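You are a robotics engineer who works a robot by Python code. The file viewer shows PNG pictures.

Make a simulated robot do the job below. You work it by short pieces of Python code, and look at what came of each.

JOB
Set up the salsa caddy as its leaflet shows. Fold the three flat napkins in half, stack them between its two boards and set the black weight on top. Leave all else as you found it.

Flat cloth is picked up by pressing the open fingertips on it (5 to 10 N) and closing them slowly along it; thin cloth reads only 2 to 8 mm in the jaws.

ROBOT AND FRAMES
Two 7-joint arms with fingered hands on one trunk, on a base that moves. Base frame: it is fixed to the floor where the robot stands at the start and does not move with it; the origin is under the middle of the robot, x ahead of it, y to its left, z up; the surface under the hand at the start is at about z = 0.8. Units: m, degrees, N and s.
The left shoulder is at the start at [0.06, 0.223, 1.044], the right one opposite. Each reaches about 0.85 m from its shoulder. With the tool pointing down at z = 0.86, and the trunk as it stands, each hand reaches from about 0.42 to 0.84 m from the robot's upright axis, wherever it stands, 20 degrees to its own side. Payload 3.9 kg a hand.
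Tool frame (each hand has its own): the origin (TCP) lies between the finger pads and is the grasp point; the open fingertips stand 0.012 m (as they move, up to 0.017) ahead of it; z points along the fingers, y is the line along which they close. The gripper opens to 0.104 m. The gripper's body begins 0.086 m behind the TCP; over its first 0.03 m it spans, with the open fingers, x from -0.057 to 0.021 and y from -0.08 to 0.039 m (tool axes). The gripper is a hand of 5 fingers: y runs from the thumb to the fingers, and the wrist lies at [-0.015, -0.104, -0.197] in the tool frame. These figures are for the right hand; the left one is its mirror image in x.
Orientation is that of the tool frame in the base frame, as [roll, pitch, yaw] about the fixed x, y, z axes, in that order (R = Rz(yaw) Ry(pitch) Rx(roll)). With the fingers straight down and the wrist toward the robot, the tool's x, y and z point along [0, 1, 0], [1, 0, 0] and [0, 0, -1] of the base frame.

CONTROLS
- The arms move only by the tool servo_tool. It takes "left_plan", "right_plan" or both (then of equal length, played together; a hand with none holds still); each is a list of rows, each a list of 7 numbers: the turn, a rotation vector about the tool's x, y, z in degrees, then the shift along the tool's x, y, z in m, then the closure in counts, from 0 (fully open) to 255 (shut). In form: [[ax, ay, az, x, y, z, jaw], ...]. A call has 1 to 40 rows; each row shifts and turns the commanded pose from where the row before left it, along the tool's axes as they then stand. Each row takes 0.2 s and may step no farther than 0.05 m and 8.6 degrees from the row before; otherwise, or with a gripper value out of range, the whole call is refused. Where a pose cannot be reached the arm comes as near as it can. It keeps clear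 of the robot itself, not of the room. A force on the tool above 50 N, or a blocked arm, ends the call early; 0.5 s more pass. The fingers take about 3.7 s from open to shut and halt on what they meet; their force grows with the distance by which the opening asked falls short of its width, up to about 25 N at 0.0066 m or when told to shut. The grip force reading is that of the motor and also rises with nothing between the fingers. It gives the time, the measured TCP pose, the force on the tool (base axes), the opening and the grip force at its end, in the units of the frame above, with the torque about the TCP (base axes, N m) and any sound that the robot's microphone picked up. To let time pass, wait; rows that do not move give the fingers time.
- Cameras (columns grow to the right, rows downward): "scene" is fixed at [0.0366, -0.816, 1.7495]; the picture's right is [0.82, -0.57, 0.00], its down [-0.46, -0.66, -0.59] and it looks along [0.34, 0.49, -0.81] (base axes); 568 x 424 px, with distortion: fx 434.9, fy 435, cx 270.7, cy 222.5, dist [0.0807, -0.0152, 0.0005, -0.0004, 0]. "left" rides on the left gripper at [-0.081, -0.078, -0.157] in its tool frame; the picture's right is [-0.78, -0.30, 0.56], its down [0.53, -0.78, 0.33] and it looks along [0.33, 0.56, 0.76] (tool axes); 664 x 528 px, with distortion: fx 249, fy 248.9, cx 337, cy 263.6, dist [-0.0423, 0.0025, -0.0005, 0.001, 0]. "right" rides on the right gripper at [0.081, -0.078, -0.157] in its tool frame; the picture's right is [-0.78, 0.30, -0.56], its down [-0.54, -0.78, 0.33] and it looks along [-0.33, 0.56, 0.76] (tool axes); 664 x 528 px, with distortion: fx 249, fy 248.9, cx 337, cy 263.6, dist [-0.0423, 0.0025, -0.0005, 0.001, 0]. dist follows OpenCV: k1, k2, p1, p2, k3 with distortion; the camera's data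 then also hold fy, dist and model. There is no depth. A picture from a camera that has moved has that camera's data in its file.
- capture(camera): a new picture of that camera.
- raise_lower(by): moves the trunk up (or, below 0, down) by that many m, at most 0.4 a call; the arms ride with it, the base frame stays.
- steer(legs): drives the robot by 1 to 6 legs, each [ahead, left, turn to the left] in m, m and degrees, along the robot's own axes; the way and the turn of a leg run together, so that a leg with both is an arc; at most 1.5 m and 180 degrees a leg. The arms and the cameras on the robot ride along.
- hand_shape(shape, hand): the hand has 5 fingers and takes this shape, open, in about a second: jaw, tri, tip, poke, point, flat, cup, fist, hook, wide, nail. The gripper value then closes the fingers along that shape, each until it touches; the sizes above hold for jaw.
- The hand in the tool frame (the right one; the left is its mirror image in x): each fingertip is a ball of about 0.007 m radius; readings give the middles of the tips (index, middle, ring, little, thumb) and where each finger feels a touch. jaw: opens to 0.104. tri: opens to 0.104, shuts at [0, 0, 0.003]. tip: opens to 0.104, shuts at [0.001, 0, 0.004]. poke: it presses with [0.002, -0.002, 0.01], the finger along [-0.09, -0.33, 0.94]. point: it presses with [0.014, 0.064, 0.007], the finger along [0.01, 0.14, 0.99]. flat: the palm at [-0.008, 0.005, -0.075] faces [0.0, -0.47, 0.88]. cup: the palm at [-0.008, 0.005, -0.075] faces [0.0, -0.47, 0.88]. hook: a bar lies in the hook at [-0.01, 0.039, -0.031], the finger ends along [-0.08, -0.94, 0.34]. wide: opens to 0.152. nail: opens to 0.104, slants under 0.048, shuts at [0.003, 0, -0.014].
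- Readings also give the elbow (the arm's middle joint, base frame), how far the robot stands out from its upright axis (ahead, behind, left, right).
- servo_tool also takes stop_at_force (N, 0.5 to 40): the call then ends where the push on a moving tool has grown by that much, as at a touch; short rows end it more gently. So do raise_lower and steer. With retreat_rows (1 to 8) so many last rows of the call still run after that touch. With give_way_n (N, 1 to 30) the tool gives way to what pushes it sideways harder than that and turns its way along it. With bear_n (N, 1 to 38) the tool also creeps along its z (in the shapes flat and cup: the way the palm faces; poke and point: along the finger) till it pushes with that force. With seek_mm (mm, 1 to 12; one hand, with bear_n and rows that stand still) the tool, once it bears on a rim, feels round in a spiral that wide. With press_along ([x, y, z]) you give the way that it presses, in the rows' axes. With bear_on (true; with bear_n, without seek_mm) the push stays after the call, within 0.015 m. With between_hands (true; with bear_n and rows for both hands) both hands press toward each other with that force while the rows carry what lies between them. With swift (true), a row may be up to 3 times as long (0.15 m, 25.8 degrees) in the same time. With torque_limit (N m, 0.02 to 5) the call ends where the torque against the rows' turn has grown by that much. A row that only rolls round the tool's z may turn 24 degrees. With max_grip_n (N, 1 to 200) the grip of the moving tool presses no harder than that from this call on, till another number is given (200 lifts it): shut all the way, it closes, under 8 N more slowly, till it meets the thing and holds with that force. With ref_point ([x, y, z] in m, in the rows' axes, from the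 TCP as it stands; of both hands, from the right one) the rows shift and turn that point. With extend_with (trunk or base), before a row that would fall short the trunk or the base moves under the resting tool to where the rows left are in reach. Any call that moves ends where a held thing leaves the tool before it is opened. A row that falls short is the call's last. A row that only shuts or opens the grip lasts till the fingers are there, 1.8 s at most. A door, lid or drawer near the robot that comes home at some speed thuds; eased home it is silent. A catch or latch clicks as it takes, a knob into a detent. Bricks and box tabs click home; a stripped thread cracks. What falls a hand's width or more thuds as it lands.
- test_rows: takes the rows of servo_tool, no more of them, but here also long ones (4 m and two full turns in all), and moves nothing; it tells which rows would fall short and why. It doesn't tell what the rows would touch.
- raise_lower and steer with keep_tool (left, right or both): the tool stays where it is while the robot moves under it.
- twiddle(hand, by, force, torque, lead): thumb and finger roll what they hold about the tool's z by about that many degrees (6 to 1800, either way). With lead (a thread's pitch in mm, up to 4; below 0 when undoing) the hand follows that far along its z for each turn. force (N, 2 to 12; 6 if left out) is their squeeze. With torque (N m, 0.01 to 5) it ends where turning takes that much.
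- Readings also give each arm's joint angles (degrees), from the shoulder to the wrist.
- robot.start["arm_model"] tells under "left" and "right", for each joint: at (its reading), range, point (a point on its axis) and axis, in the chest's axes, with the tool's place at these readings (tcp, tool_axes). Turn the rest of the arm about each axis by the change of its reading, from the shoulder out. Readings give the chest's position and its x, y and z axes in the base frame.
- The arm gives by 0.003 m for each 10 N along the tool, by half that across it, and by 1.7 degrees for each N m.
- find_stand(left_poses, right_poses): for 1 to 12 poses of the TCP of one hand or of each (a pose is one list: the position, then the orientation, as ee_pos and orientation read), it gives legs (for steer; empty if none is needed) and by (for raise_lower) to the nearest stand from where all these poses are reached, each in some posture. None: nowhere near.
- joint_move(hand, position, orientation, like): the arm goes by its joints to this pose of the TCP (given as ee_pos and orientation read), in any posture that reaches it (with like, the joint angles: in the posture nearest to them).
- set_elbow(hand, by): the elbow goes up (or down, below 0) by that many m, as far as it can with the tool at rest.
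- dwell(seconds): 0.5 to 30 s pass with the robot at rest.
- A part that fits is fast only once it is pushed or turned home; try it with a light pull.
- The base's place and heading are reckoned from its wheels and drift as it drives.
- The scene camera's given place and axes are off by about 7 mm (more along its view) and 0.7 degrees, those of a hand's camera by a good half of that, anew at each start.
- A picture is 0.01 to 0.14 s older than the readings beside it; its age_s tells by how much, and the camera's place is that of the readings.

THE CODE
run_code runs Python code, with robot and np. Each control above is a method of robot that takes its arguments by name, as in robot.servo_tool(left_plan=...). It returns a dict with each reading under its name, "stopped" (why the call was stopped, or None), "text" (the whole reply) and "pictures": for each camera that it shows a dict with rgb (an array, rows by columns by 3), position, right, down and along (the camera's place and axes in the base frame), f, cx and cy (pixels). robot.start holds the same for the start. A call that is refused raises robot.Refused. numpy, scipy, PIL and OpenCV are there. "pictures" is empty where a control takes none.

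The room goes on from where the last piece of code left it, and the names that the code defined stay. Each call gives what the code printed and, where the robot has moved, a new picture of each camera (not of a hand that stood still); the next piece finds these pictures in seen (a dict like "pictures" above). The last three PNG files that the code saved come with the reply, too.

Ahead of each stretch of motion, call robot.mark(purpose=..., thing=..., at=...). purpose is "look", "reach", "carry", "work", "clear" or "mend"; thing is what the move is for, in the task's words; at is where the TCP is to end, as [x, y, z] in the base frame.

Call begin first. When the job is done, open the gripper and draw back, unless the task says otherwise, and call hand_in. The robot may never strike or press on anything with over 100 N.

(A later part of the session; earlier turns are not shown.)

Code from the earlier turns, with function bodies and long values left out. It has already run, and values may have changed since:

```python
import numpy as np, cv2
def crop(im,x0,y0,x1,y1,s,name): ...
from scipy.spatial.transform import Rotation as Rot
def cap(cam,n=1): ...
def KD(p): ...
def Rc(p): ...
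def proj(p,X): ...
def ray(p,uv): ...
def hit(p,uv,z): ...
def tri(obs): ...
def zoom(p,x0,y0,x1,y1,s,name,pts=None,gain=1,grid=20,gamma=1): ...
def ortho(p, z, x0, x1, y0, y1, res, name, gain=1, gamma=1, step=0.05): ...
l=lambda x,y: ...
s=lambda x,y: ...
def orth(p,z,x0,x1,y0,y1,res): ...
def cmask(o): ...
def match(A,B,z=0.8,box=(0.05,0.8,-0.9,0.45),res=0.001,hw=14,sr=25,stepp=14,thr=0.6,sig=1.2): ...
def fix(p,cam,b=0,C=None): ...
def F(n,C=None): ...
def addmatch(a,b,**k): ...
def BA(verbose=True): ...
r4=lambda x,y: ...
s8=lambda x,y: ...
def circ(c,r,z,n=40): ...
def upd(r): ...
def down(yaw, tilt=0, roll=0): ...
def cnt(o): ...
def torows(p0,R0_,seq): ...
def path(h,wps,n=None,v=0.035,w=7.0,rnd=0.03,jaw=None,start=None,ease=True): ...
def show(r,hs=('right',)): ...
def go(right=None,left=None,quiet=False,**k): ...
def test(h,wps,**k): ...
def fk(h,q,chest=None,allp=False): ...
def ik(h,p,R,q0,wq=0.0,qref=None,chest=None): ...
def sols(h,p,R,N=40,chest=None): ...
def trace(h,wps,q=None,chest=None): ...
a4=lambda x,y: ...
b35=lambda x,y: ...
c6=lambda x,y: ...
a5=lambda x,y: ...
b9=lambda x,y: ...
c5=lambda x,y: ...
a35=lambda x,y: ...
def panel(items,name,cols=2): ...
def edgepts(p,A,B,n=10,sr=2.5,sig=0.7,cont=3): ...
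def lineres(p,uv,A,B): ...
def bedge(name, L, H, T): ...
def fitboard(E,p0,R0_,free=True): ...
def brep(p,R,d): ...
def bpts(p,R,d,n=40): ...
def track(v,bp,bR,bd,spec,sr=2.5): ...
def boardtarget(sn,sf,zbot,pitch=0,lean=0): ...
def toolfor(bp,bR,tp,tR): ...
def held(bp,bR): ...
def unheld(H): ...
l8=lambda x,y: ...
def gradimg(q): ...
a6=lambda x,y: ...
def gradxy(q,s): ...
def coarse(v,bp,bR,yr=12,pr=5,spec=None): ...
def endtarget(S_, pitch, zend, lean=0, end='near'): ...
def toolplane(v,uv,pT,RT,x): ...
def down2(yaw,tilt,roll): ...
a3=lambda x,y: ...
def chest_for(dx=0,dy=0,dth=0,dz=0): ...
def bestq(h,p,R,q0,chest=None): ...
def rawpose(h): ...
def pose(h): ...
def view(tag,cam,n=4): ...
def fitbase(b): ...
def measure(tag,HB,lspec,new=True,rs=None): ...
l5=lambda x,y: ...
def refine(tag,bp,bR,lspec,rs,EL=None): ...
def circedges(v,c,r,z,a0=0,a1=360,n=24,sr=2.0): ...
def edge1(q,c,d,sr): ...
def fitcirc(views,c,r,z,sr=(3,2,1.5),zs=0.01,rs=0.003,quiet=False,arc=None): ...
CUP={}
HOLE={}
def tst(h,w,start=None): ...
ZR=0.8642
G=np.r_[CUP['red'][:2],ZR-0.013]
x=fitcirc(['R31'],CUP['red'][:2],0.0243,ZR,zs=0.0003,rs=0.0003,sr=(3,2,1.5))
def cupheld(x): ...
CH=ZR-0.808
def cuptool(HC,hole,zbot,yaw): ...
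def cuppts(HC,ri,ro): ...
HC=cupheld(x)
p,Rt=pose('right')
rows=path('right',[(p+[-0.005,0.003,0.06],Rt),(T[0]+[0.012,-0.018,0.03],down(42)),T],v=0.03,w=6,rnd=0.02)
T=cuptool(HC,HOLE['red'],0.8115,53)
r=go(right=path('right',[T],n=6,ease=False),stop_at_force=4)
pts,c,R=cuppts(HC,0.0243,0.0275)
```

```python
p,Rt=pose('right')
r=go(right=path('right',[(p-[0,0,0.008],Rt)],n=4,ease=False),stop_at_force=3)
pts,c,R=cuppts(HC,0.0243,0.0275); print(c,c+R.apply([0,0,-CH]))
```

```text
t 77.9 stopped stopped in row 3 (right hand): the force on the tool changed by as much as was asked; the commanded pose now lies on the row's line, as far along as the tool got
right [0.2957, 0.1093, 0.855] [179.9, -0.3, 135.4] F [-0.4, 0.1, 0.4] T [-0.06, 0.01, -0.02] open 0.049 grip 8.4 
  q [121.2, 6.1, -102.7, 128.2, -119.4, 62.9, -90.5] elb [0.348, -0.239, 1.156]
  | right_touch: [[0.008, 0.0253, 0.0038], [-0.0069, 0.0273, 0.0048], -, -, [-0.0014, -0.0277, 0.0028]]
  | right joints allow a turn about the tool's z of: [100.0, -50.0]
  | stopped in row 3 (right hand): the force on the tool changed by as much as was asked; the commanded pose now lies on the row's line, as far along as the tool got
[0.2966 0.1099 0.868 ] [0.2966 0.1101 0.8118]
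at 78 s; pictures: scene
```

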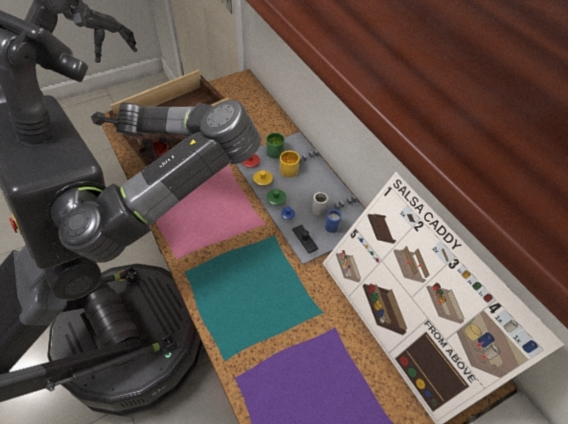

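```python
def release_and_reach(prev,o_rel,nxt,G,Rg,o_app,zc=0.905):
    p,Rt=pose('right')
    robot.mark(purpose='clear',thing=prev,at=[p[0],p[1],zc])
    go(right=[[0,0,0,0,0,0,cnt(o_rel)]],quiet=True)
    robot.mark(purpose='reach',thing=nxt,at=G.tolist())
    rows=path('right',[(np.r_[p[:2],zc],Rt),(np.r_[G[:2],zc+0.003],Rg),(G+[0,0,0.02],Rg)],v=0.036,w=7,rnd=0.016,jaw=cnt(o_app))
    for k in range(3): rows[k][6]=cnt(o_rel)
    go(right=rows,quiet=True)
    r=go(right=path('right',[(G,Rg)],n=3),quiet=True); print('at',pose('right')[0],'goal',G,'F',r['right_contact_force'])
    return r
def cupgrab(k,tag,ri):
    r=go(right=[[0,0,0,0,0,0,255]],max_grip_n=8); print(r['right_fingertips'])
    view(tag,'right'); x=fitcirc([tag],CUP[k][:2],ri,ZR,zs=0.0003,rs=0.0003,sr=(2.5,2,1.5)); return cupheld(x)
def cupcarry(k,HC,turn,tag,ri,ro,name,zl=0.925):
    p,Rt=pose('right'); T=cuptool(HC,HOLE[k],0.839,turn)
    robot.mark(purpose='carry',thing=name,at=T[0].tolist())
    d=(p-T[0])[:2]; d/=np.linalg.norm(d)
    rows=path('right',[(np.r_[p[:2],zl],Rt),(np.r_[T[0][:2]+d*0.008,zl],T[1]),T],v=0.03,w=6,rnd=0.014)
    r=go(right=rows); print(r['right_fingertips'])
    view(tag,'right'); pts,c,R=cuppts(HC,ri,ro); print(c,c+R.apply([0,0,-CH]),HOLE[k])
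    zoom(F(tag),240,230,420,400,5,'a.png',pts=np.r_[pts,circ(HOLE[k][:2],HOLE[k][2],0.8315,80)],gamma=0.6)
def cupseat(k,HC,turn,name):
    T=cuptool(HC,HOLE[k],0.8075,turn); T0=cuptool(HC,HOLE[k],0.834,turn)
    robot.mark(purpose='carry',thing=name,at=T[0].tolist())
    r=go(right=path('right',[T0],n=1,ease=False)+path('right',[T],n=6,ease=False,start=T0),stop_at_force=3.5)
    pts,c,R=cuppts(HC,0.02,0.02); print('rim',c); return c[2]
release_and_reach('red cup',0.064,'green cup',np.r_[CUP['green'][:2],ZR-0.013],down(0),0.076)
HC=cupgrab('green','R33',0.0243)
cupcarry('green',HC,45,'R34',0.0243,0.0275,'green cup')
```

```text
at [ 0.5956 -0.0452  0.8509] goal [ 0.5957 -0.0456  0.8512] F [-0.2, 0.3, -0.1]
t 86.0 stopped None
right [0.5955, -0.0458, 0.8511] [179.8, -0.2, 90.0] F [0.0, 0.1, -0.1] T [-0.04, -0.07, -0.02] open 0.0484 grip 7.8 
  q [116.3, 20.3, -111.3, 89.4, -112.1, 62.6, -101.3] elb [0.345, -0.32, 1.122]
  | right_touch: [[0.0082, 0.0245, 0.0034], [-0.0068, 0.0242, 0.0052], -, -, [0.0005, -0.0289, 0.0027]]
  | right joints allow a turn about the tool's z of: [100.0, -40.0]
[[0.0095, 0.03, 0.0039], [-0.0075, 0.0301, 0.0042], [-0.0253, -0.0072, -0.06], [-0.0361, -0.0079, -0.0659], [0.0006, -0.0342, 0.0025]]
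    R33 18 mad 0.28
  -> [ 0.5947 -0.0453  0.0243  0.8642]
t 90.0 stopped None
right [0.3683, 0.1116, 0.8827] [179.9, -0.5, 134.9] F [-0.2, 0.2, -1.6] T [-0.02, -0.03, -0.02] open 0.0484 grip 7.6 
  q [120.6, 11.1, -101.3, 117.0, -111.3, 57.9, -107.6] elb [0.346, -0.268, 1.154]
  | right_touch: [[0.007, 0.0251, 0.0031], [-0.0077, 0.0249, 0.0042], -, -, [-0.0003, -0.0292, 0.0029]]
  | right joints allow a turn about the tool's z of: [120.0, -40.0]
[[0.0095, 0.03, 0.0039], [-0.0075, 0.0301, 0.0042], [-0.0252, -0.0041, -0.0649], [-0.0365, -0.0048, -0.0708], [0.0006, -0.0342, 0.0025]]
[0.3682 0.1117 0.8958] [0.3679 0.1118 0.8396] [0.3683 0.111  0.029  0.8311]
at 90 s; pictures: scene, right, a.png
```

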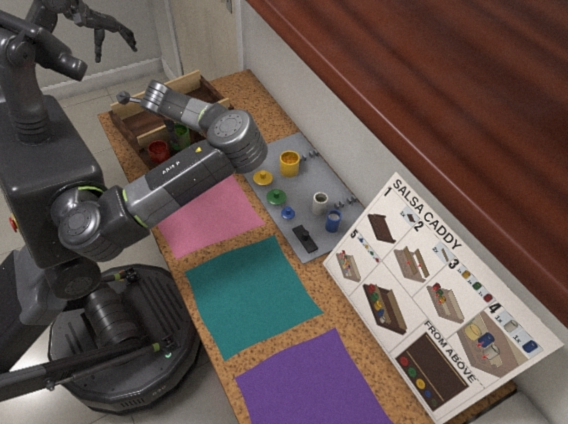

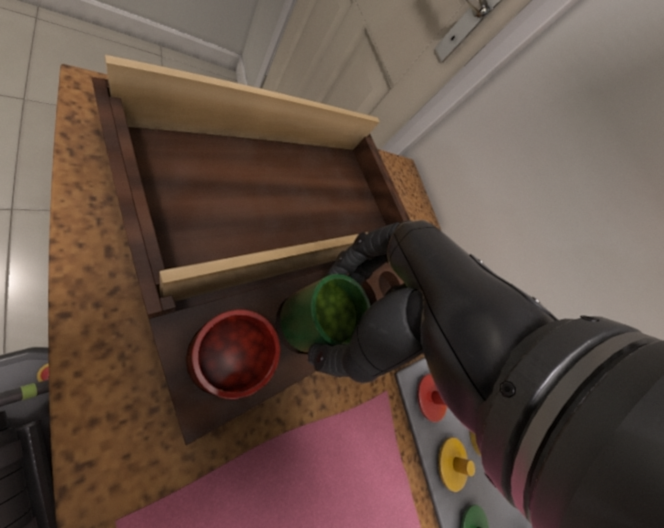

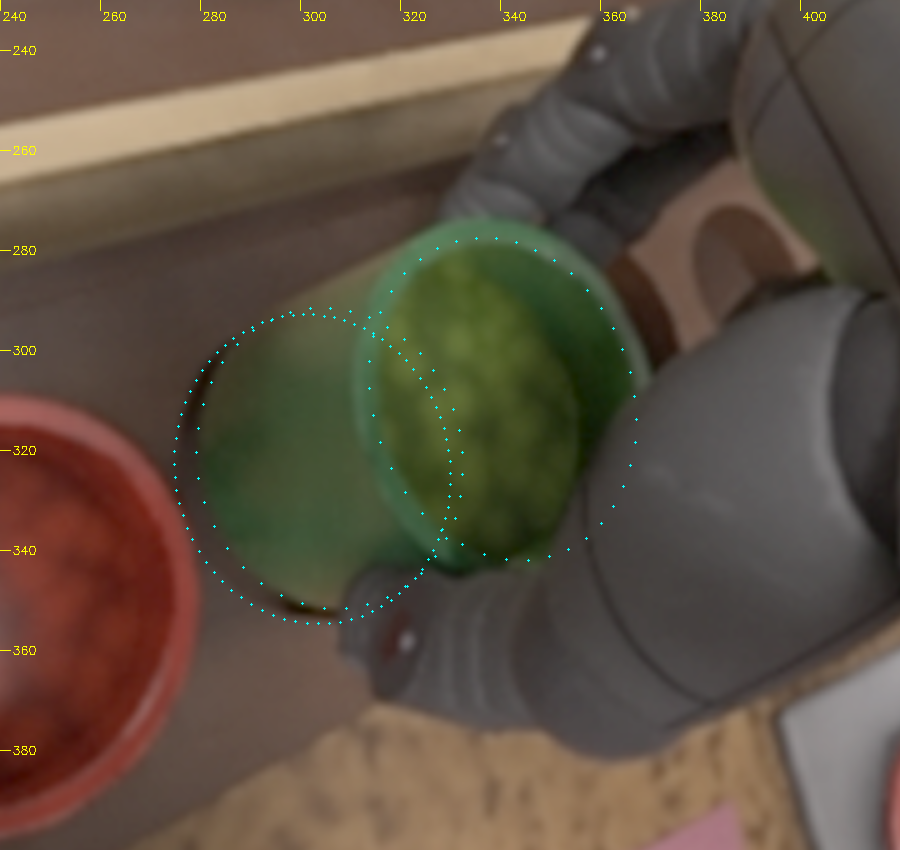

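```python
z=cupseat('green',HC,45,'green cup')
if z<0.871:
    release_and_reach('green cup',0.064,'yellow cup',np.r_[CUP['yellow'][:2],ZR-0.013],down(0),0.076)
    HC=cupgrab('yellow','R35',0.0243)
    cupcarry('yellow',HC,45,'R36',0.0243,0.0275,'yellow cup')
```

```text
t 92.2 stopped stopped in row 7 (right hand): the force on the tool changed by as much as was asked; the commanded pose now lies on the row's line, as far along as the tool got
right [0.3687, 0.1109, 0.855] [-180.0, 0.0, 134.9] F [-0.2, -0.1, -0.7] T [-0.02, 0.0, -0.01] open 0.049 grip 7.9 
  q [118.3, 10.1, -104.4, 117.2, -116.3, 57.0, -104.8] elb [0.351, -0.262, 1.141]
  | right_touch: [[0.0069, 0.0248, 0.0023], [-0.0063, 0.0248, 0.0029], -, -, [0.0002, -0.0293, 0.0032]]
  | right joints allow a turn about the tool's z of: [140.0, -40.0]
  | stopped in row 7 (right hand): the force on the tool changed by as much as was asked; the commanded pose now lies on the row's line, as far along as the tool got
rim [0.3685 0.1111 0.8681]
at [ 0.5863 -0.1297  0.8512] goal [ 0.5863 -0.1302  0.8512] F [-0.2, 0.0, -0.1]
t 100.2 stopped None
right [0.5867, -0.1303, 0.851] [179.9, 0.1, 89.8] F [0.2, 0.3, -0.1] T [-0.02, -0.05, -0.01] open 0.048 grip 8.8 
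  q [117.1, 33.5, -112.5, 97.2, -114.0, 60.5, -106.1] elb [0.314, -0.389, 1.119]
  | right_touch: [[0.0071, 0.025, 0.0043], [-0.0069, 0.0246, 0.0043], -, -, [-0.0001, -0.0289, 0.0032]]
  | right joints allow a turn about the tool's z of: [120.0, -40.0]
[[0.0087, 0.0301, 0.0048], [-0.0089, 0.0298, 0.0038], [-0.0252, -0.007, -0.0602], [-0.0347, -0.0078, -0.0672], [0.0008, -0.0348, 0.0033]]
    R35 18 mad 0.18
  -> [ 0.5857 -0.1303  0.0243  0.8642]
t 104.0 stopped None
right [0.4392, 0.1139, 0.8836] [179.6, -0.3, 134.6] F [-0.1, 0.1, -1.5] T [-0.01, -0.02, -0.01] open 0.0477 grip 8.2 
  q [118.2, 11.6, -102.4, 104.4, -106.6, 53.4, -121.4] elb [0.35, -0.271, 1.141]
  | right_touch: [[0.0068, 0.0244, 0.0035], [-0.0072, 0.0246, 0.0039], -, -, [0.0, -0.0304, 0.0042]]
  | right joints allow a turn about the tool's z of: [110.0, -30.0]
[[0.0087, 0.0301, 0.0048], [-0.0086, 0.0299, 0.0043], [-0.0249, -0.0048, -0.066], [-0.037, -0.0047, -0.0707], [0.0008, -0.0348, 0.0033]]
[0.4393 0.1134 0.8968] [0.4392 0.1138 0.8406] [0.4402 0.1133 0.0288 0.8314]
at 104 s; pictures: scene, right, a.png
```

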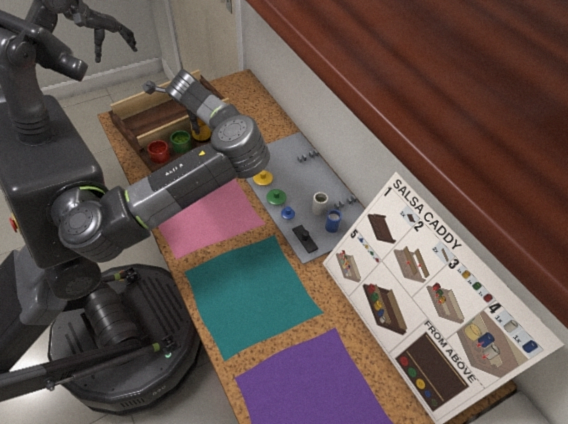

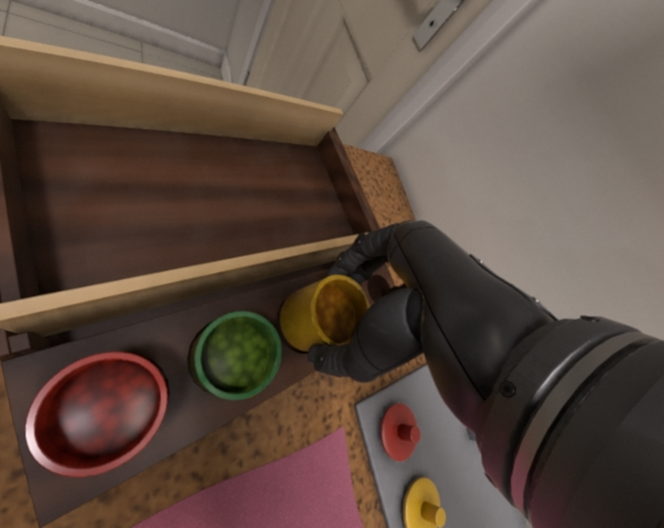

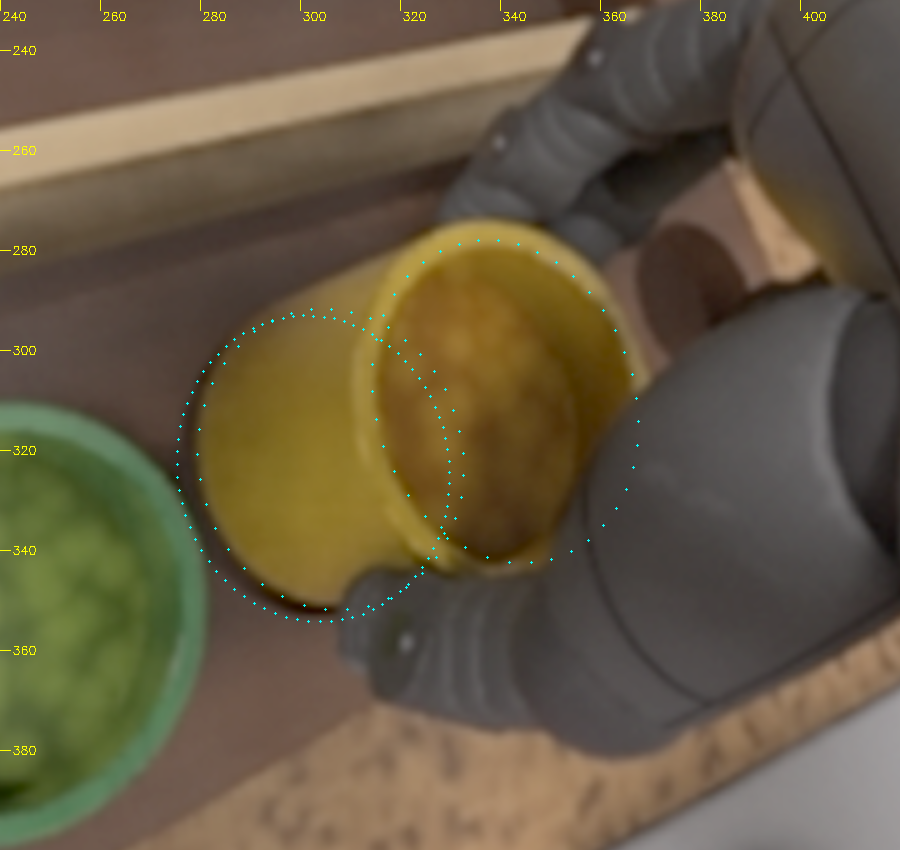

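```python
z=cupseat('yellow',HC,45,'yellow cup')
if z<0.871:
    release_and_reach('yellow cup',0.064,'blue shaker',np.r_[CUP['blue'][:2],ZR-0.013],down(-6),0.056)
    HC=cupgrab('blue','R37',0.0148)
    print(unheld(HC)[0])
    cupcarry('blue',HC,51,'R38',0.0148,0.0183,'blue shaker')
```

```text
t 106.2 stopped stopped in row 7 (right hand): the force on the tool changed by as much as was asked; the commanded pose now lies on the row's line, as far along as the tool got
right [0.4404, 0.1129, 0.8558] [-179.9, 0.3, 135.2] F [0.0, 0.6, -0.1] T [-0.02, 0.0, 0.0] open 0.048 grip 8.3 
  q [115.6, 11.0, -104.4, 104.2, -110.2, 52.3, -120.6] elb [0.355, -0.267, 1.126]
  | right_touch: [[0.0065, 0.0247, 0.0027], [-0.007, 0.025, 0.004], -, -, [-0.0002, -0.0297, 0.0048]]
  | right joints allow a turn about the tool's z of: [120.0, -30.0]
  | stopped in row 7 (right hand): the force on the tool changed by as much as was asked; the commanded pose now lies on the row's line, as far along as the tool got
rim [0.4405 0.1125 0.869 ]
at [ 0.5602 -0.3596  0.851 ] goal [ 0.5606 -0.3599  0.8512] F [-0.1, 0.2, 0.0]
t 115.3 stopped None
right [0.5603, -0.3604, 0.8508] [-179.7, 0.2, 84.0] F [0.0, 0.2, -0.1] T [-0.03, -0.01, -0.02] open 0.0301 grip 8.3 
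  q [119.7, 64.3, -114.6, 99.6, -110.3, 55.2, -130.4] elb [0.193, -0.511, 1.089]
  | right_touch: [[0.0085, 0.0168, 0.0031], [-0.0061, 0.016, 0.0032], -, -, [0.0006, -0.0202, 0.0027]]
  | right joints allow a turn about the tool's z of: [160.0, -20.0]
[[0.0094, 0.0223, 0.0045], [-0.0091, 0.0204, 0.0039], [-0.0253, -0.007, -0.0605], [-0.0358, -0.008, -0.0664], [0.0, -0.0244, 0.0027]]
    R37 22 mad 0.38
  -> [ 0.5601 -0.3597  0.017   0.8642]
[ 0.5601 -0.3597  0.8642]
t 120.8 stopped None
right [0.5005, 0.115, 0.8814] [-180.0, 0.4, 134.9] F [0.0, 0.0, -0.7] T [0.0, 0.01, 0.0] open 0.0288 grip 8.1 
  q [116.0, 9.7, -102.6, 91.1, -100.2, 51.0, -135.4] elb [0.356, -0.26, 1.127]
  | right_touch: [[0.0059, 0.0173, 0.0042], [-0.0072, 0.0149, 0.0029], -, -, [0.0008, -0.0196, 0.0028]]
  | right joints allow a turn about the tool's z of: [100.0, -20.0]
[[0.0076, 0.0224, 0.0044], [-0.0091, 0.0204, 0.0039], [-0.0252, -0.0043, -0.0655], [-0.0374, -0.0056, -0.0704], [0.0008, -0.0248, 0.0028]]
[0.5008 0.1157 0.8948] [0.5011 0.1158 0.8386] [0.5002 0.1152 0.0197 0.8315]
at 121 s; pictures: scene, right, a.png
```

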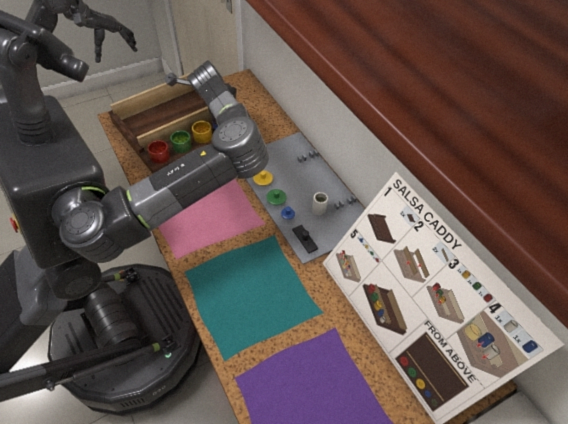

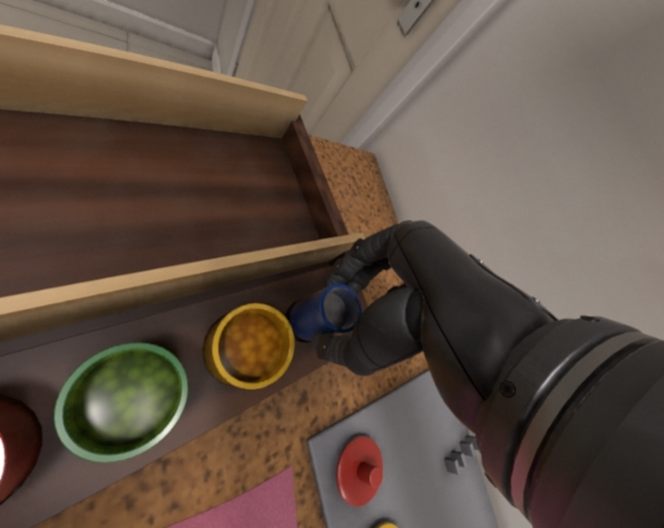

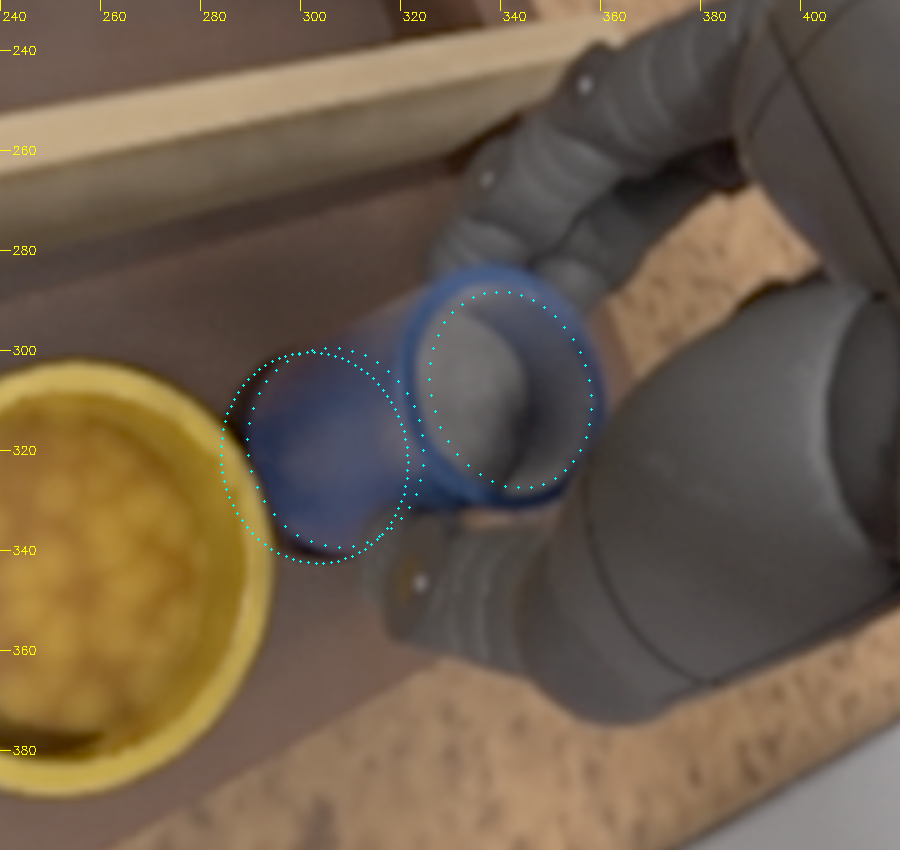

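```python
z=cupseat('blue',HC,51,'blue shaker')
if z<0.871:
    release_and_reach('blue shaker',0.046,'white shaker',np.r_[CUP['white'][:2],ZR-0.013],down(-4),0.056)
    HC=cupgrab('white','R39',0.0148)
    print(unheld(HC)[0])
    cupcarry('white',HC,49,'R40',0.0148,0.0183,'white shaker')
```

```text
t 123.0 stopped stopped in row 7 (right hand): the force on the tool changed by as much as was asked; the commanded pose now lies on the row's line, as far along as the tool got
right [0.5, 0.1144, 0.8549] [-179.5, 0.5, 134.9] F [2.4, 0.6, 0.3] T [0.02, -0.03, -0.01] open 0.0288 grip 8.0 
  q [113.8, 9.3, -104.3, 91.4, -103.2, 49.7, -133.8] elb [0.36, -0.258, 1.113]
  | right_touch: [[0.0061, 0.0175, 0.0041], [-0.0075, 0.0156, 0.0034], -, -, [0.0009, -0.0199, 0.0033]]
  | right joints allow a turn about the tool's z of: [100.0, -20.0]
  | stopped in row 7 (right hand): the force on the tool changed by as much as was asked; the commanded pose now lies on the row's line, as far along as the tool got
rim [0.5004 0.1152 0.8683]
at [ 0.568  -0.2935  0.8512] goal [ 0.5677 -0.2936  0.8512] F [0.1, 0.2, -0.2]
t 131.4 stopped None
right [0.5681, -0.294, 0.8513] [179.9, 0.1, 86.3] F [0.0, 0.3, 0.0] T [-0.03, 0.02, -0.02] open 0.0291 grip 7.2 
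  q [119.0, 57.0, -113.7, 102.0, -112.9, 56.9, -122.1] elb [0.227, -0.489, 1.097]
  | right_touch: [[0.0067, 0.0173, 0.0039], [-0.0072, 0.0169, 0.0037], -, -, [0.0003, -0.019, 0.0026]]
  | right joints allow a turn about the tool's z of: [160.0, -30.0]
[[0.0096, 0.0211, 0.0041], [-0.0091, 0.0224, 0.0035], [-0.025, -0.0066, -0.0608], [-0.0362, -0.008, -0.0671], [0.0006, -0.025, 0.0031]]
    R39 23 mad 0.11
  -> [ 0.568  -0.2942  0.0153  0.8642]
[ 0.568  -0.2942  0.8642]
t 136.3 stopped None
right [0.5529, 0.1174, 0.8826] [179.4, 0.1, 135.0] F [0.1, 0.0, -1.0] T [0.01, -0.01, -0.01] open 0.0304 grip 7.9 
  q [113.2, 7.1, -101.7, 78.3, -94.6, 49.5, -147.7] elb [0.361, -0.245, 1.112]
  | right_touch: [[0.007, 0.0173, 0.0032], [-0.0057, 0.0171, 0.0031], -, -, [0.0009, -0.0192, 0.0036]]
  | right joints allow a turn about the tool's z of: [90.0, -10.0]
[[0.0093, 0.0222, 0.0037], [-0.0097, 0.0218, 0.003], [-0.0251, -0.004, -0.0654], [-0.0367, -0.0052, -0.0713], [0.0011, -0.0247, 0.003]]
[0.5539 0.1175 0.8955] [0.5542 0.1178 0.8393] [0.5519 0.1168 0.0196 0.832 ]
at 136 s; pictures: scene, right, a.png
```

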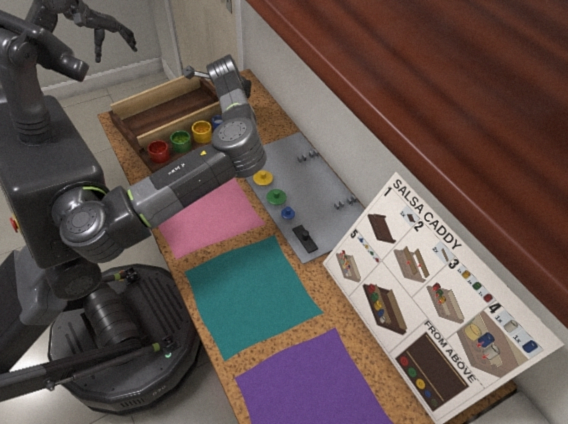

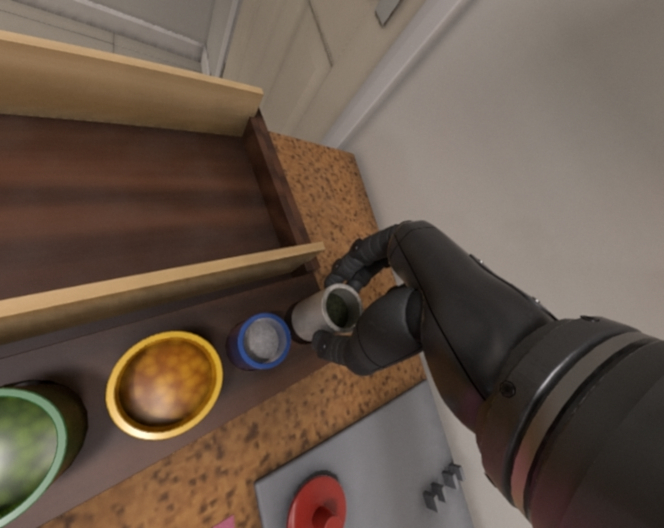

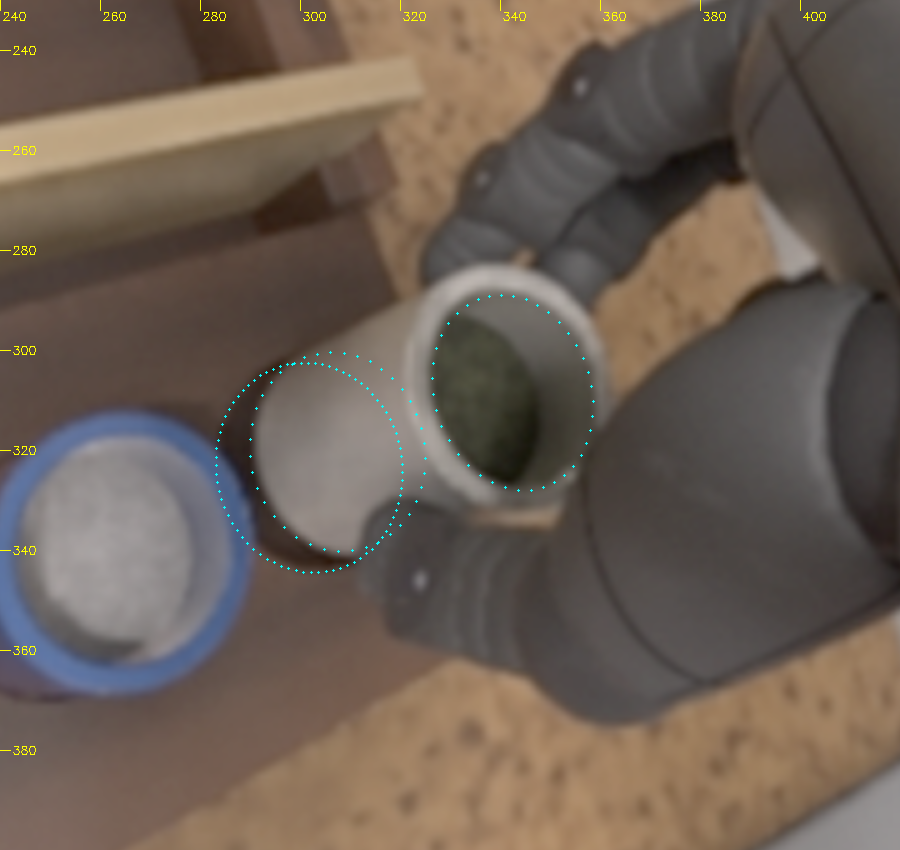

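```python
def cupseat(k,HC,turn,name):
    T=cuptool(HC,HOLE[k],0.8075,turn); T0=cuptool(HC,HOLE[k],0.8355,turn)
    robot.mark(purpose='carry',thing=name,at=T[0].tolist())
    r=go(right=path('right',[T0],n=2,ease=False)+path('right',[T],n=6,ease=False,start=T0),stop_at_force=3.5)
    pts,c,R=cuppts(HC,0.02,0.02); print('rim',c); return c[2]
z=cupseat('white',HC,49,'white shaker')
b33=lambda x,y:(x/3.3,270+y/3.3)
KN={}
for k,uv,vs in [('red',b33(89,170),['R30','R34','R36','R38']),('yellow',b33(490,328),['R30','R31','R1','R0']),('green',b33(810,444),['R30','R31','R1','R0']),('blue',b33(1019,516),['R30','R31','R1','R0','R35']),('weight',b33(1252,590),['R30','R31','R35','R39'])]:
    c=hit(F('R30'),uv,0.8395); print(k,c); KN[k]=fitcirc(vs,c,0.0075,0.8395,zs=0.002,sr=(2.5,2,1.5))
LID={}
for k,r_,vs in [('red',0.028,['R30','R34','R36','R38']),('yellow',0.028,['R30','R31','R1','R0']),('green',0.028,['R30','R31','R1','R0']),('blue',0.019,['R30','R31','R1','R0','R35'])]:
    print(k); LID[k]=fitcirc(vs,KN[k],r_,0.816,zs=0.004,sr=(4,2.5,1.5))
zoom(F('R31'),60,300,460,510,3.3,'a.png',pts=np.concatenate([circ(x[:2],x[2],x[3]) for x in list(KN.values())+list(LID.values())]),gamma=0.8)
zoom(F('R38'),310,410,410,528,7,'b.png',pts=np.concatenate([circ(x[:2],x[2],x[3]) for x in list(KN.values())+list(LID.values())]),gamma=0.8)
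```

```text
t 138.7 stopped stopped in row 8 (right hand): the force on the tool changed by as much as was asked; the commanded pose now lies on the row's line, as far along as the tool got
right [0.551, 0.117, 0.855] [180.0, 0.2, 135.5] F [0.2, -0.2, -0.1] T [0.01, 0.02, 0.01] open 0.0295 grip 7.7 
  q [110.9, 6.9, -103.1, 78.6, -96.7, 47.8, -147.1] elb [0.364, -0.244, 1.098]
  | right_touch: [[0.0077, 0.0175, 0.0046], [-0.0074, 0.0185, 0.0045], -, -, [0.0001, -0.0188, 0.0033]]
  | right joints allow a turn about the tool's z of: [90.0, -10.0]
  | stopped in row 8 (right hand): the force on the tool changed by as much as was asked; the commanded pose now lies on the row's line, as far along as the tool got
rim [0.5521 0.1172 0.8679]
red [ 0.5131 -0.0365  0.8395]
    R30 24 mad 0.31    R34 6 mad 0.41    R36 22 mad 0.25    R38 20 mad 0.23
  -> [ 0.5133 -0.0364  0.0076  0.8393]
yellow [ 0.5045 -0.1157  0.8395]
    R30 24 mad 0.54    R31 20 mad 0.64    R1 22 mad 0.14    R0 24 mad 0.22
  -> [ 0.5043 -0.1161  0.0076  0.84  ]
green [ 0.4959 -0.1949  0.8395]
    R30 24 mad 0.25    R31 22 mad 0.26    R1 19 mad 0.90    R0 24 mad 0.25
  -> [ 0.4956 -0.1953  0.0076  0.8396]
blue [ 0.4887 -0.2596  0.8395]
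    R30 24 mad 0.23    R31 24 mad 0.16    R1 24 mad 0.39    R0 23 mad 0.28    R35 19 mad 0.30
  -> [ 0.4885 -0.2598  0.0076  0.8398]
weight [ 0.479  -0.3507  0.8395]
    R30 22 mad 0.42    R31 22 mad 0.45    R35 11 mad 0.54    R39 18 mad 0.31
  -> [ 0.4787 -0.3494  0.0087  0.8417]
red
    R30 13 mad 0.84    R34 18 mad 0.15    R36 22 mad 0.08    R38 24 mad 0.20
  -> [ 0.5142 -0.0362  0.0277  0.8181]
yellow
    R30 24 mad 0.08    R31 24 mad 0.15    R1 24 mad 0.22    R0 24 mad 0.16
  -> [ 0.5044 -0.1159  0.0278  0.819 ]
green
    R30 16 mad 0.21    R31 20 mad 0.28    R1 23 mad 0.37    R0 20 mad 0.37
  -> [ 0.4957 -0.1945  0.0278  0.8199]
blue
    R30 24 mad 0.27    R31 21 mad 0.16    R1 22 mad 0.25    R0 22 mad 0.19    R35 22 mad 0.11
  -> [ 0.4886 -0.2598  0.0187  0.8188]
at 139 s; pictures: scene, right, a.png, b.png
```

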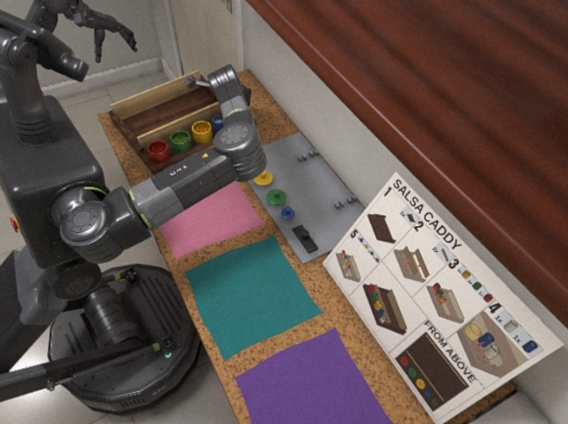

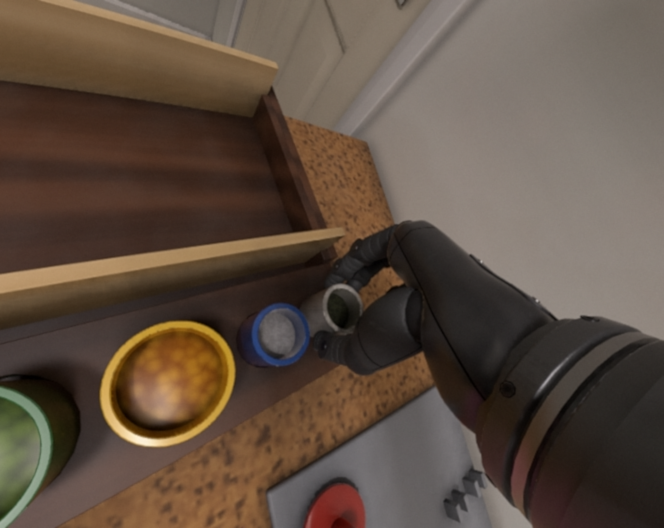

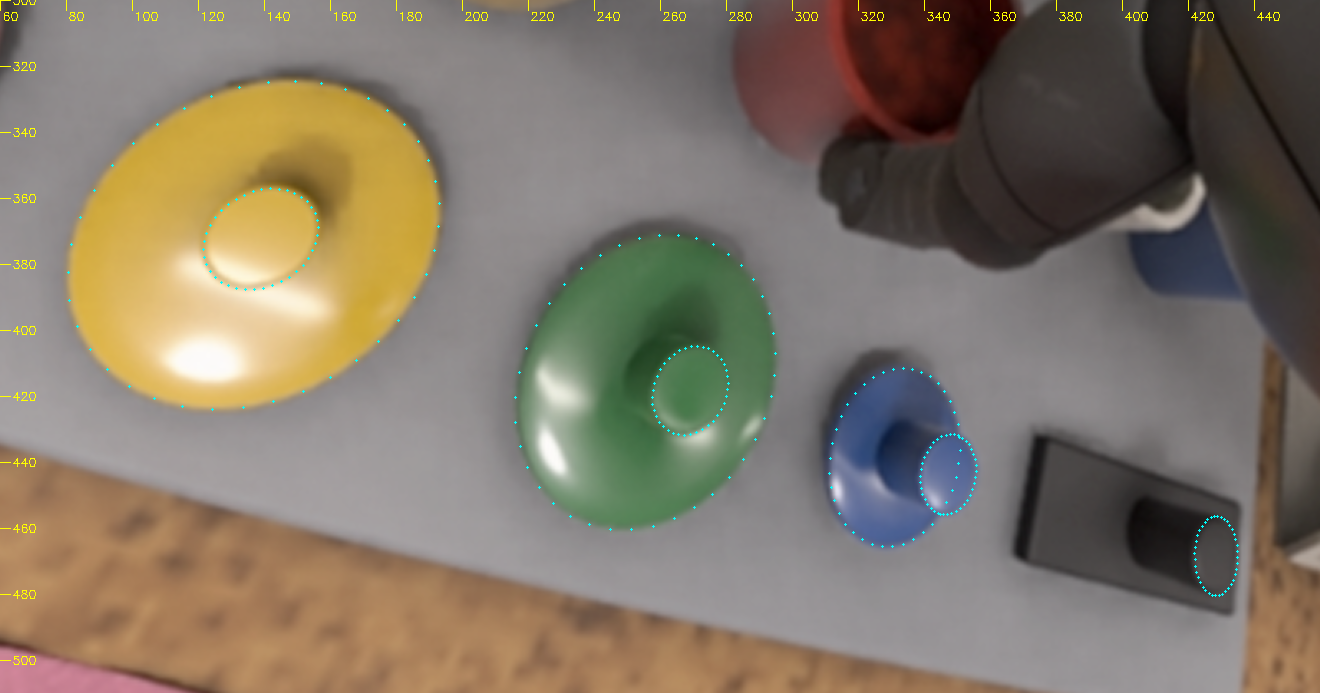

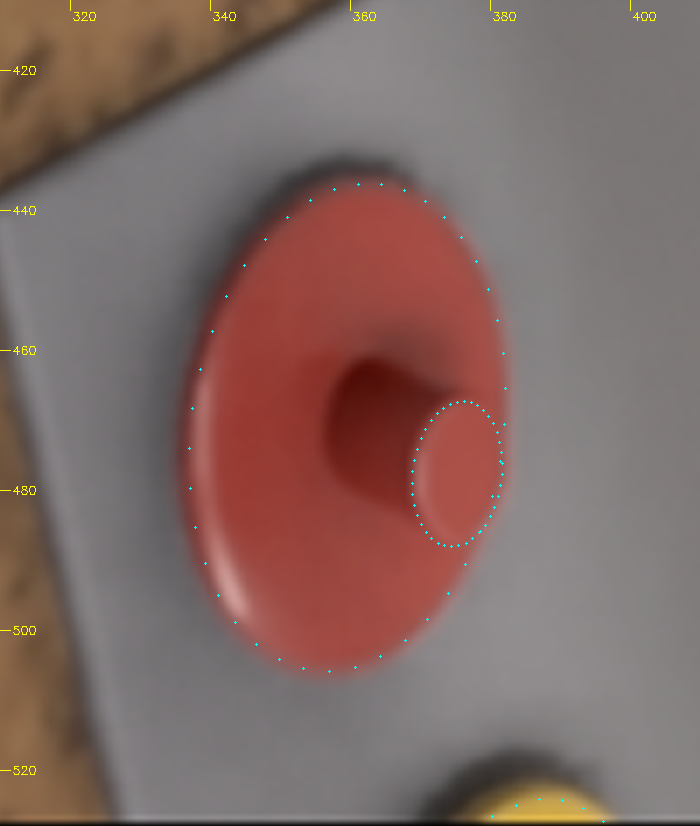

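```python
view('R41','right'); RIM={}
for k,ri,vs in[('red',0.0243,['R34','R36']),('green',0.0243,['R36','R38']),('yellow',0.0243,['R38','R40','R41']),('blue',0.015,['R40','R41'])]:
    RIM[k]=fitcirc(vs,HOLE[k][:2],ri,0.868,zs=0.0007,rs=0.0005,sr=(3,2,1.5)); print(k,HOLE[k][:2])
KN['red'][:2]=[0.5136,-0.0363]; KN['green'][:2]=[0.4957,-0.195]; KN['yellow'][:2]=[0.5044,-0.116]
zoom(F('R41'),90,280,380,460,4,'b.png',pts=np.concatenate([circ(x[:2],x[2],x[3]) for x in RIM.values()]),gamma=0.7)
ZK=0.8398
release_and_reach('white shaker',0.046,'blue lid',np.r_[KN['blue'][:2],ZK-0.0055],down(0),0.032,zc=0.897)
r=go(right=[[0,0,0,0,0,0,255]],max_grip_n=5); print(r['right_fingertips'])
view('R42','right'); x=fitcirc(['R42'],KN['blue'][:2],0.0187,0.8188,zs=0.0002,rs=0.0002,sr=(3,2,1.5))
zoom(F('R42'),270,250,390,370,8,'a.png',pts=np.r_[circ(x[:2],x[2],x[3]),circ(x[:2],0.0076,ZK)],gamma=0.7,grid=10)
```

```text
R34 24 mad 0.32    R36 24 mad 0.29
  -> [0.2966 0.1089 0.0245 0.8684]
red [0.2961 0.1087]
    R36 24 mad 0.27    R38 24 mad 0.17
  -> [0.3686 0.1101 0.0245 0.8687]
green [0.3683 0.111 ]
    R38 24 mad 0.19    R40 24 mad 0.22    R41 24 mad 0.25
  -> [0.4406 0.1126 0.0245 0.8681]
yellow [0.4402 0.1133]
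    R40 23 mad 0.19    R41 24 mad 0.18
  -> [0.5004 0.1156 0.0157 0.868 ]
blue [0.5002 0.1152]
at [ 0.489  -0.2598  0.835 ] goal [ 0.4885 -0.2598  0.8343] F [-0.1, 0.1, -0.3]
t 147.0 stopped None
right [0.4888, -0.2604, 0.8352] [179.8, -0.1, 90.2] F [0.1, 0.0, 0.1] T [-0.02, -0.02, -0.01] open 0.0084 grip 3.7 
  q [121.0, 63.4, -116.6, 120.9, -120.9, 60.0, -112.2] elb [0.197, -0.509, 1.091]
  | right_touch: [[0.0051, 0.0078, 0.0036], [-0.0051, 0.0082, 0.0041], -, -, [0.001, -0.0064, 0.0041]]
  | right joints allow a turn about the tool's z of: [310.0, -30.0]
[[0.009, 0.0131, 0.004], [-0.0081, 0.0118, 0.0045], [-0.0252, -0.0065, -0.0602], [-0.0364, -0.007, -0.0657], [0.0014, -0.0124, 0.0028]]
code58:30: RuntimeWarning: invalid value encountered in divide
  t=proj(q,Pn+np.c_[-H[:,1],H[:,0],0*nrm]*1e-3)-proj(q,Pn); t/=np.linalg.norm(t,axis=1,keepdims=True); dd=uv-proj(q,Pn); e=dd[:,0]*t[:,1]-dd[:,1]*t[:,0]
    R42 14 mad 0.40
  -> [ 0.4915 -0.2594  0.0188  0.8188]
at 147 s; pictures: scene, right, b.png, a.png
```

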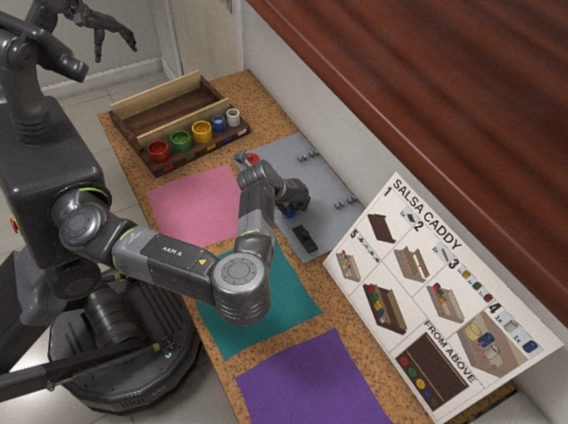

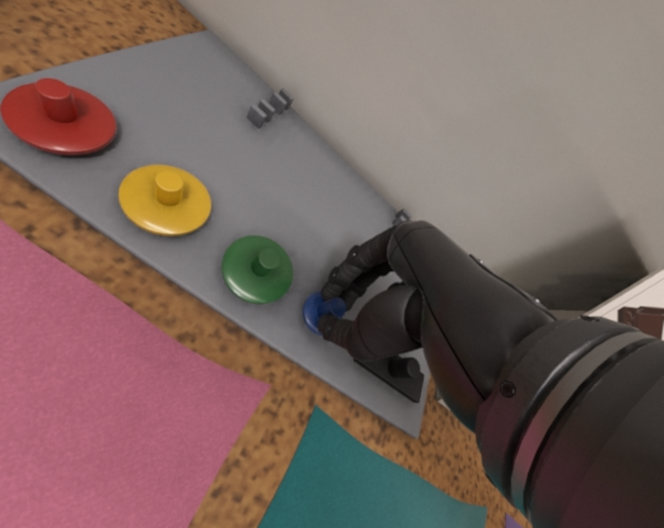

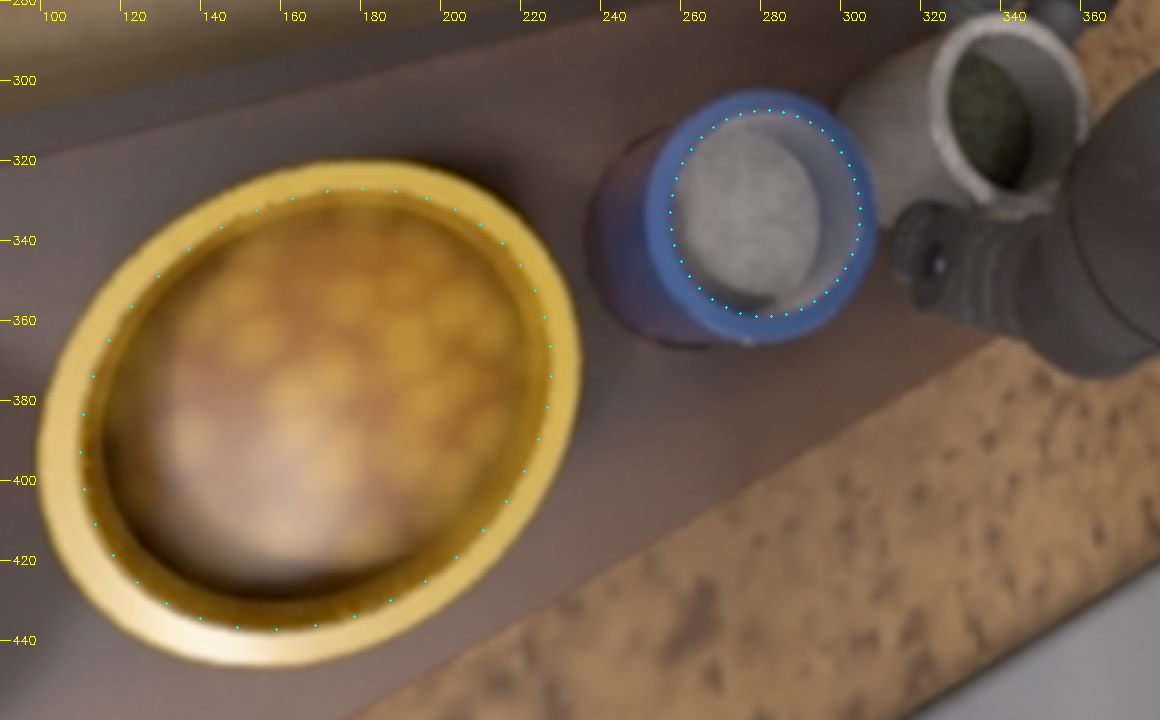

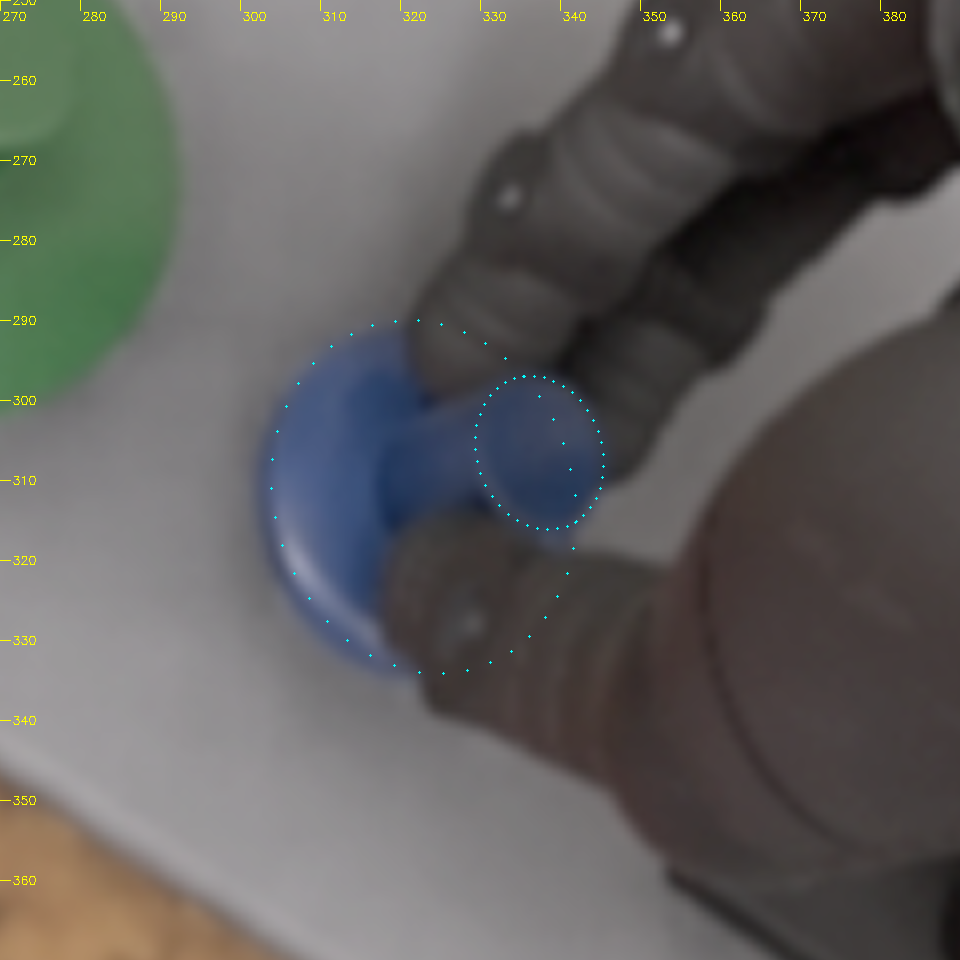

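```python
ZF=0.8188
def lidheld(x):
    p,Rt=pose('right'); return Rt.inv().apply(np.r_[x[:2],ZF]-p),Rt.inv()
def lidtool(HC,c,rise,turn):
    R=Rot.from_euler('z',turn,degrees=True)*HC[1].inv(); return np.r_[c[:2],ZF+rise]-R.apply(HC[0]),R
def lidshow(k,HC,tag,rl):
    view(tag,'right'); c,R=unheld(HC); print('pred',c,'rim',RIM[k])
    pts=np.r_[c+R.apply(circ((0,0),rl,0)),c+R.apply(circ((0,0),0.0076,ZK-ZF)),circ(RIM[k][:2],RIM[k][2]+0.0031,0.8682,80)]
    zoom(F(tag),270,250,390,370,8,'a.png',pts=pts,gamma=0.65,grid=10)
def lidcarry(k,HC,turn,tag,rl,zl=0.915):
    p,Rt=pose('right'); T=lidtool(HC,RIM[k],0.066,turn)
    robot.mark(purpose='carry',thing=k+' lid',at=T[0].tolist())
    d=(p-T[0])[:2]; d/=np.linalg.norm(d)
    rows=path('right',[(p+[0,0,0.035],Rt),(np.r_[T[0][:2]+d*0.06,zl],T[1]),(np.r_[T[0][:2]+d*0.005,zl-0.002],T[1]),T],v=0.03,w=6,rnd=0.014)
    r=go(right=rows); print(r['right_fingertips']); lidshow(k,HC,tag,rl)
HC=lidheld([0.4912,-0.2592])
lidcarry('blue',HC,30,'R43',0.0187)
```

```text
t 151.0 stopped None
right [0.4987, 0.1142, 0.9013] [179.7, -0.4, 120.2] F [0.1, 0.1, -0.4] T [0.0, 0.0, 0.0] open 0.0074 grip 4.7 
  q [119.8, 7.7, -102.7, 92.9, -104.3, 58.5, -116.1] elb [0.351, -0.248, 1.147]
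  | right_touch: [[0.0054, 0.008, 0.004], [-0.0067, 0.0074, 0.0035], -, -, [-0.0001, -0.0059, 0.0032]]
  | right joints allow a turn about the tool's z of: [80.0, -30.0]
[[0.0082, 0.012, 0.0045], [-0.0095, 0.0112, 0.0031], [-0.0248, -0.0053, -0.0634], [-0.0373, -0.006, -0.0694], [0.0007, -0.0114, 0.0028]]
pred [0.501  0.1167 0.8849] rim [0.5004 0.1156 0.0157 0.868 ]
at 151 s; pictures: scene, right, a.png
```

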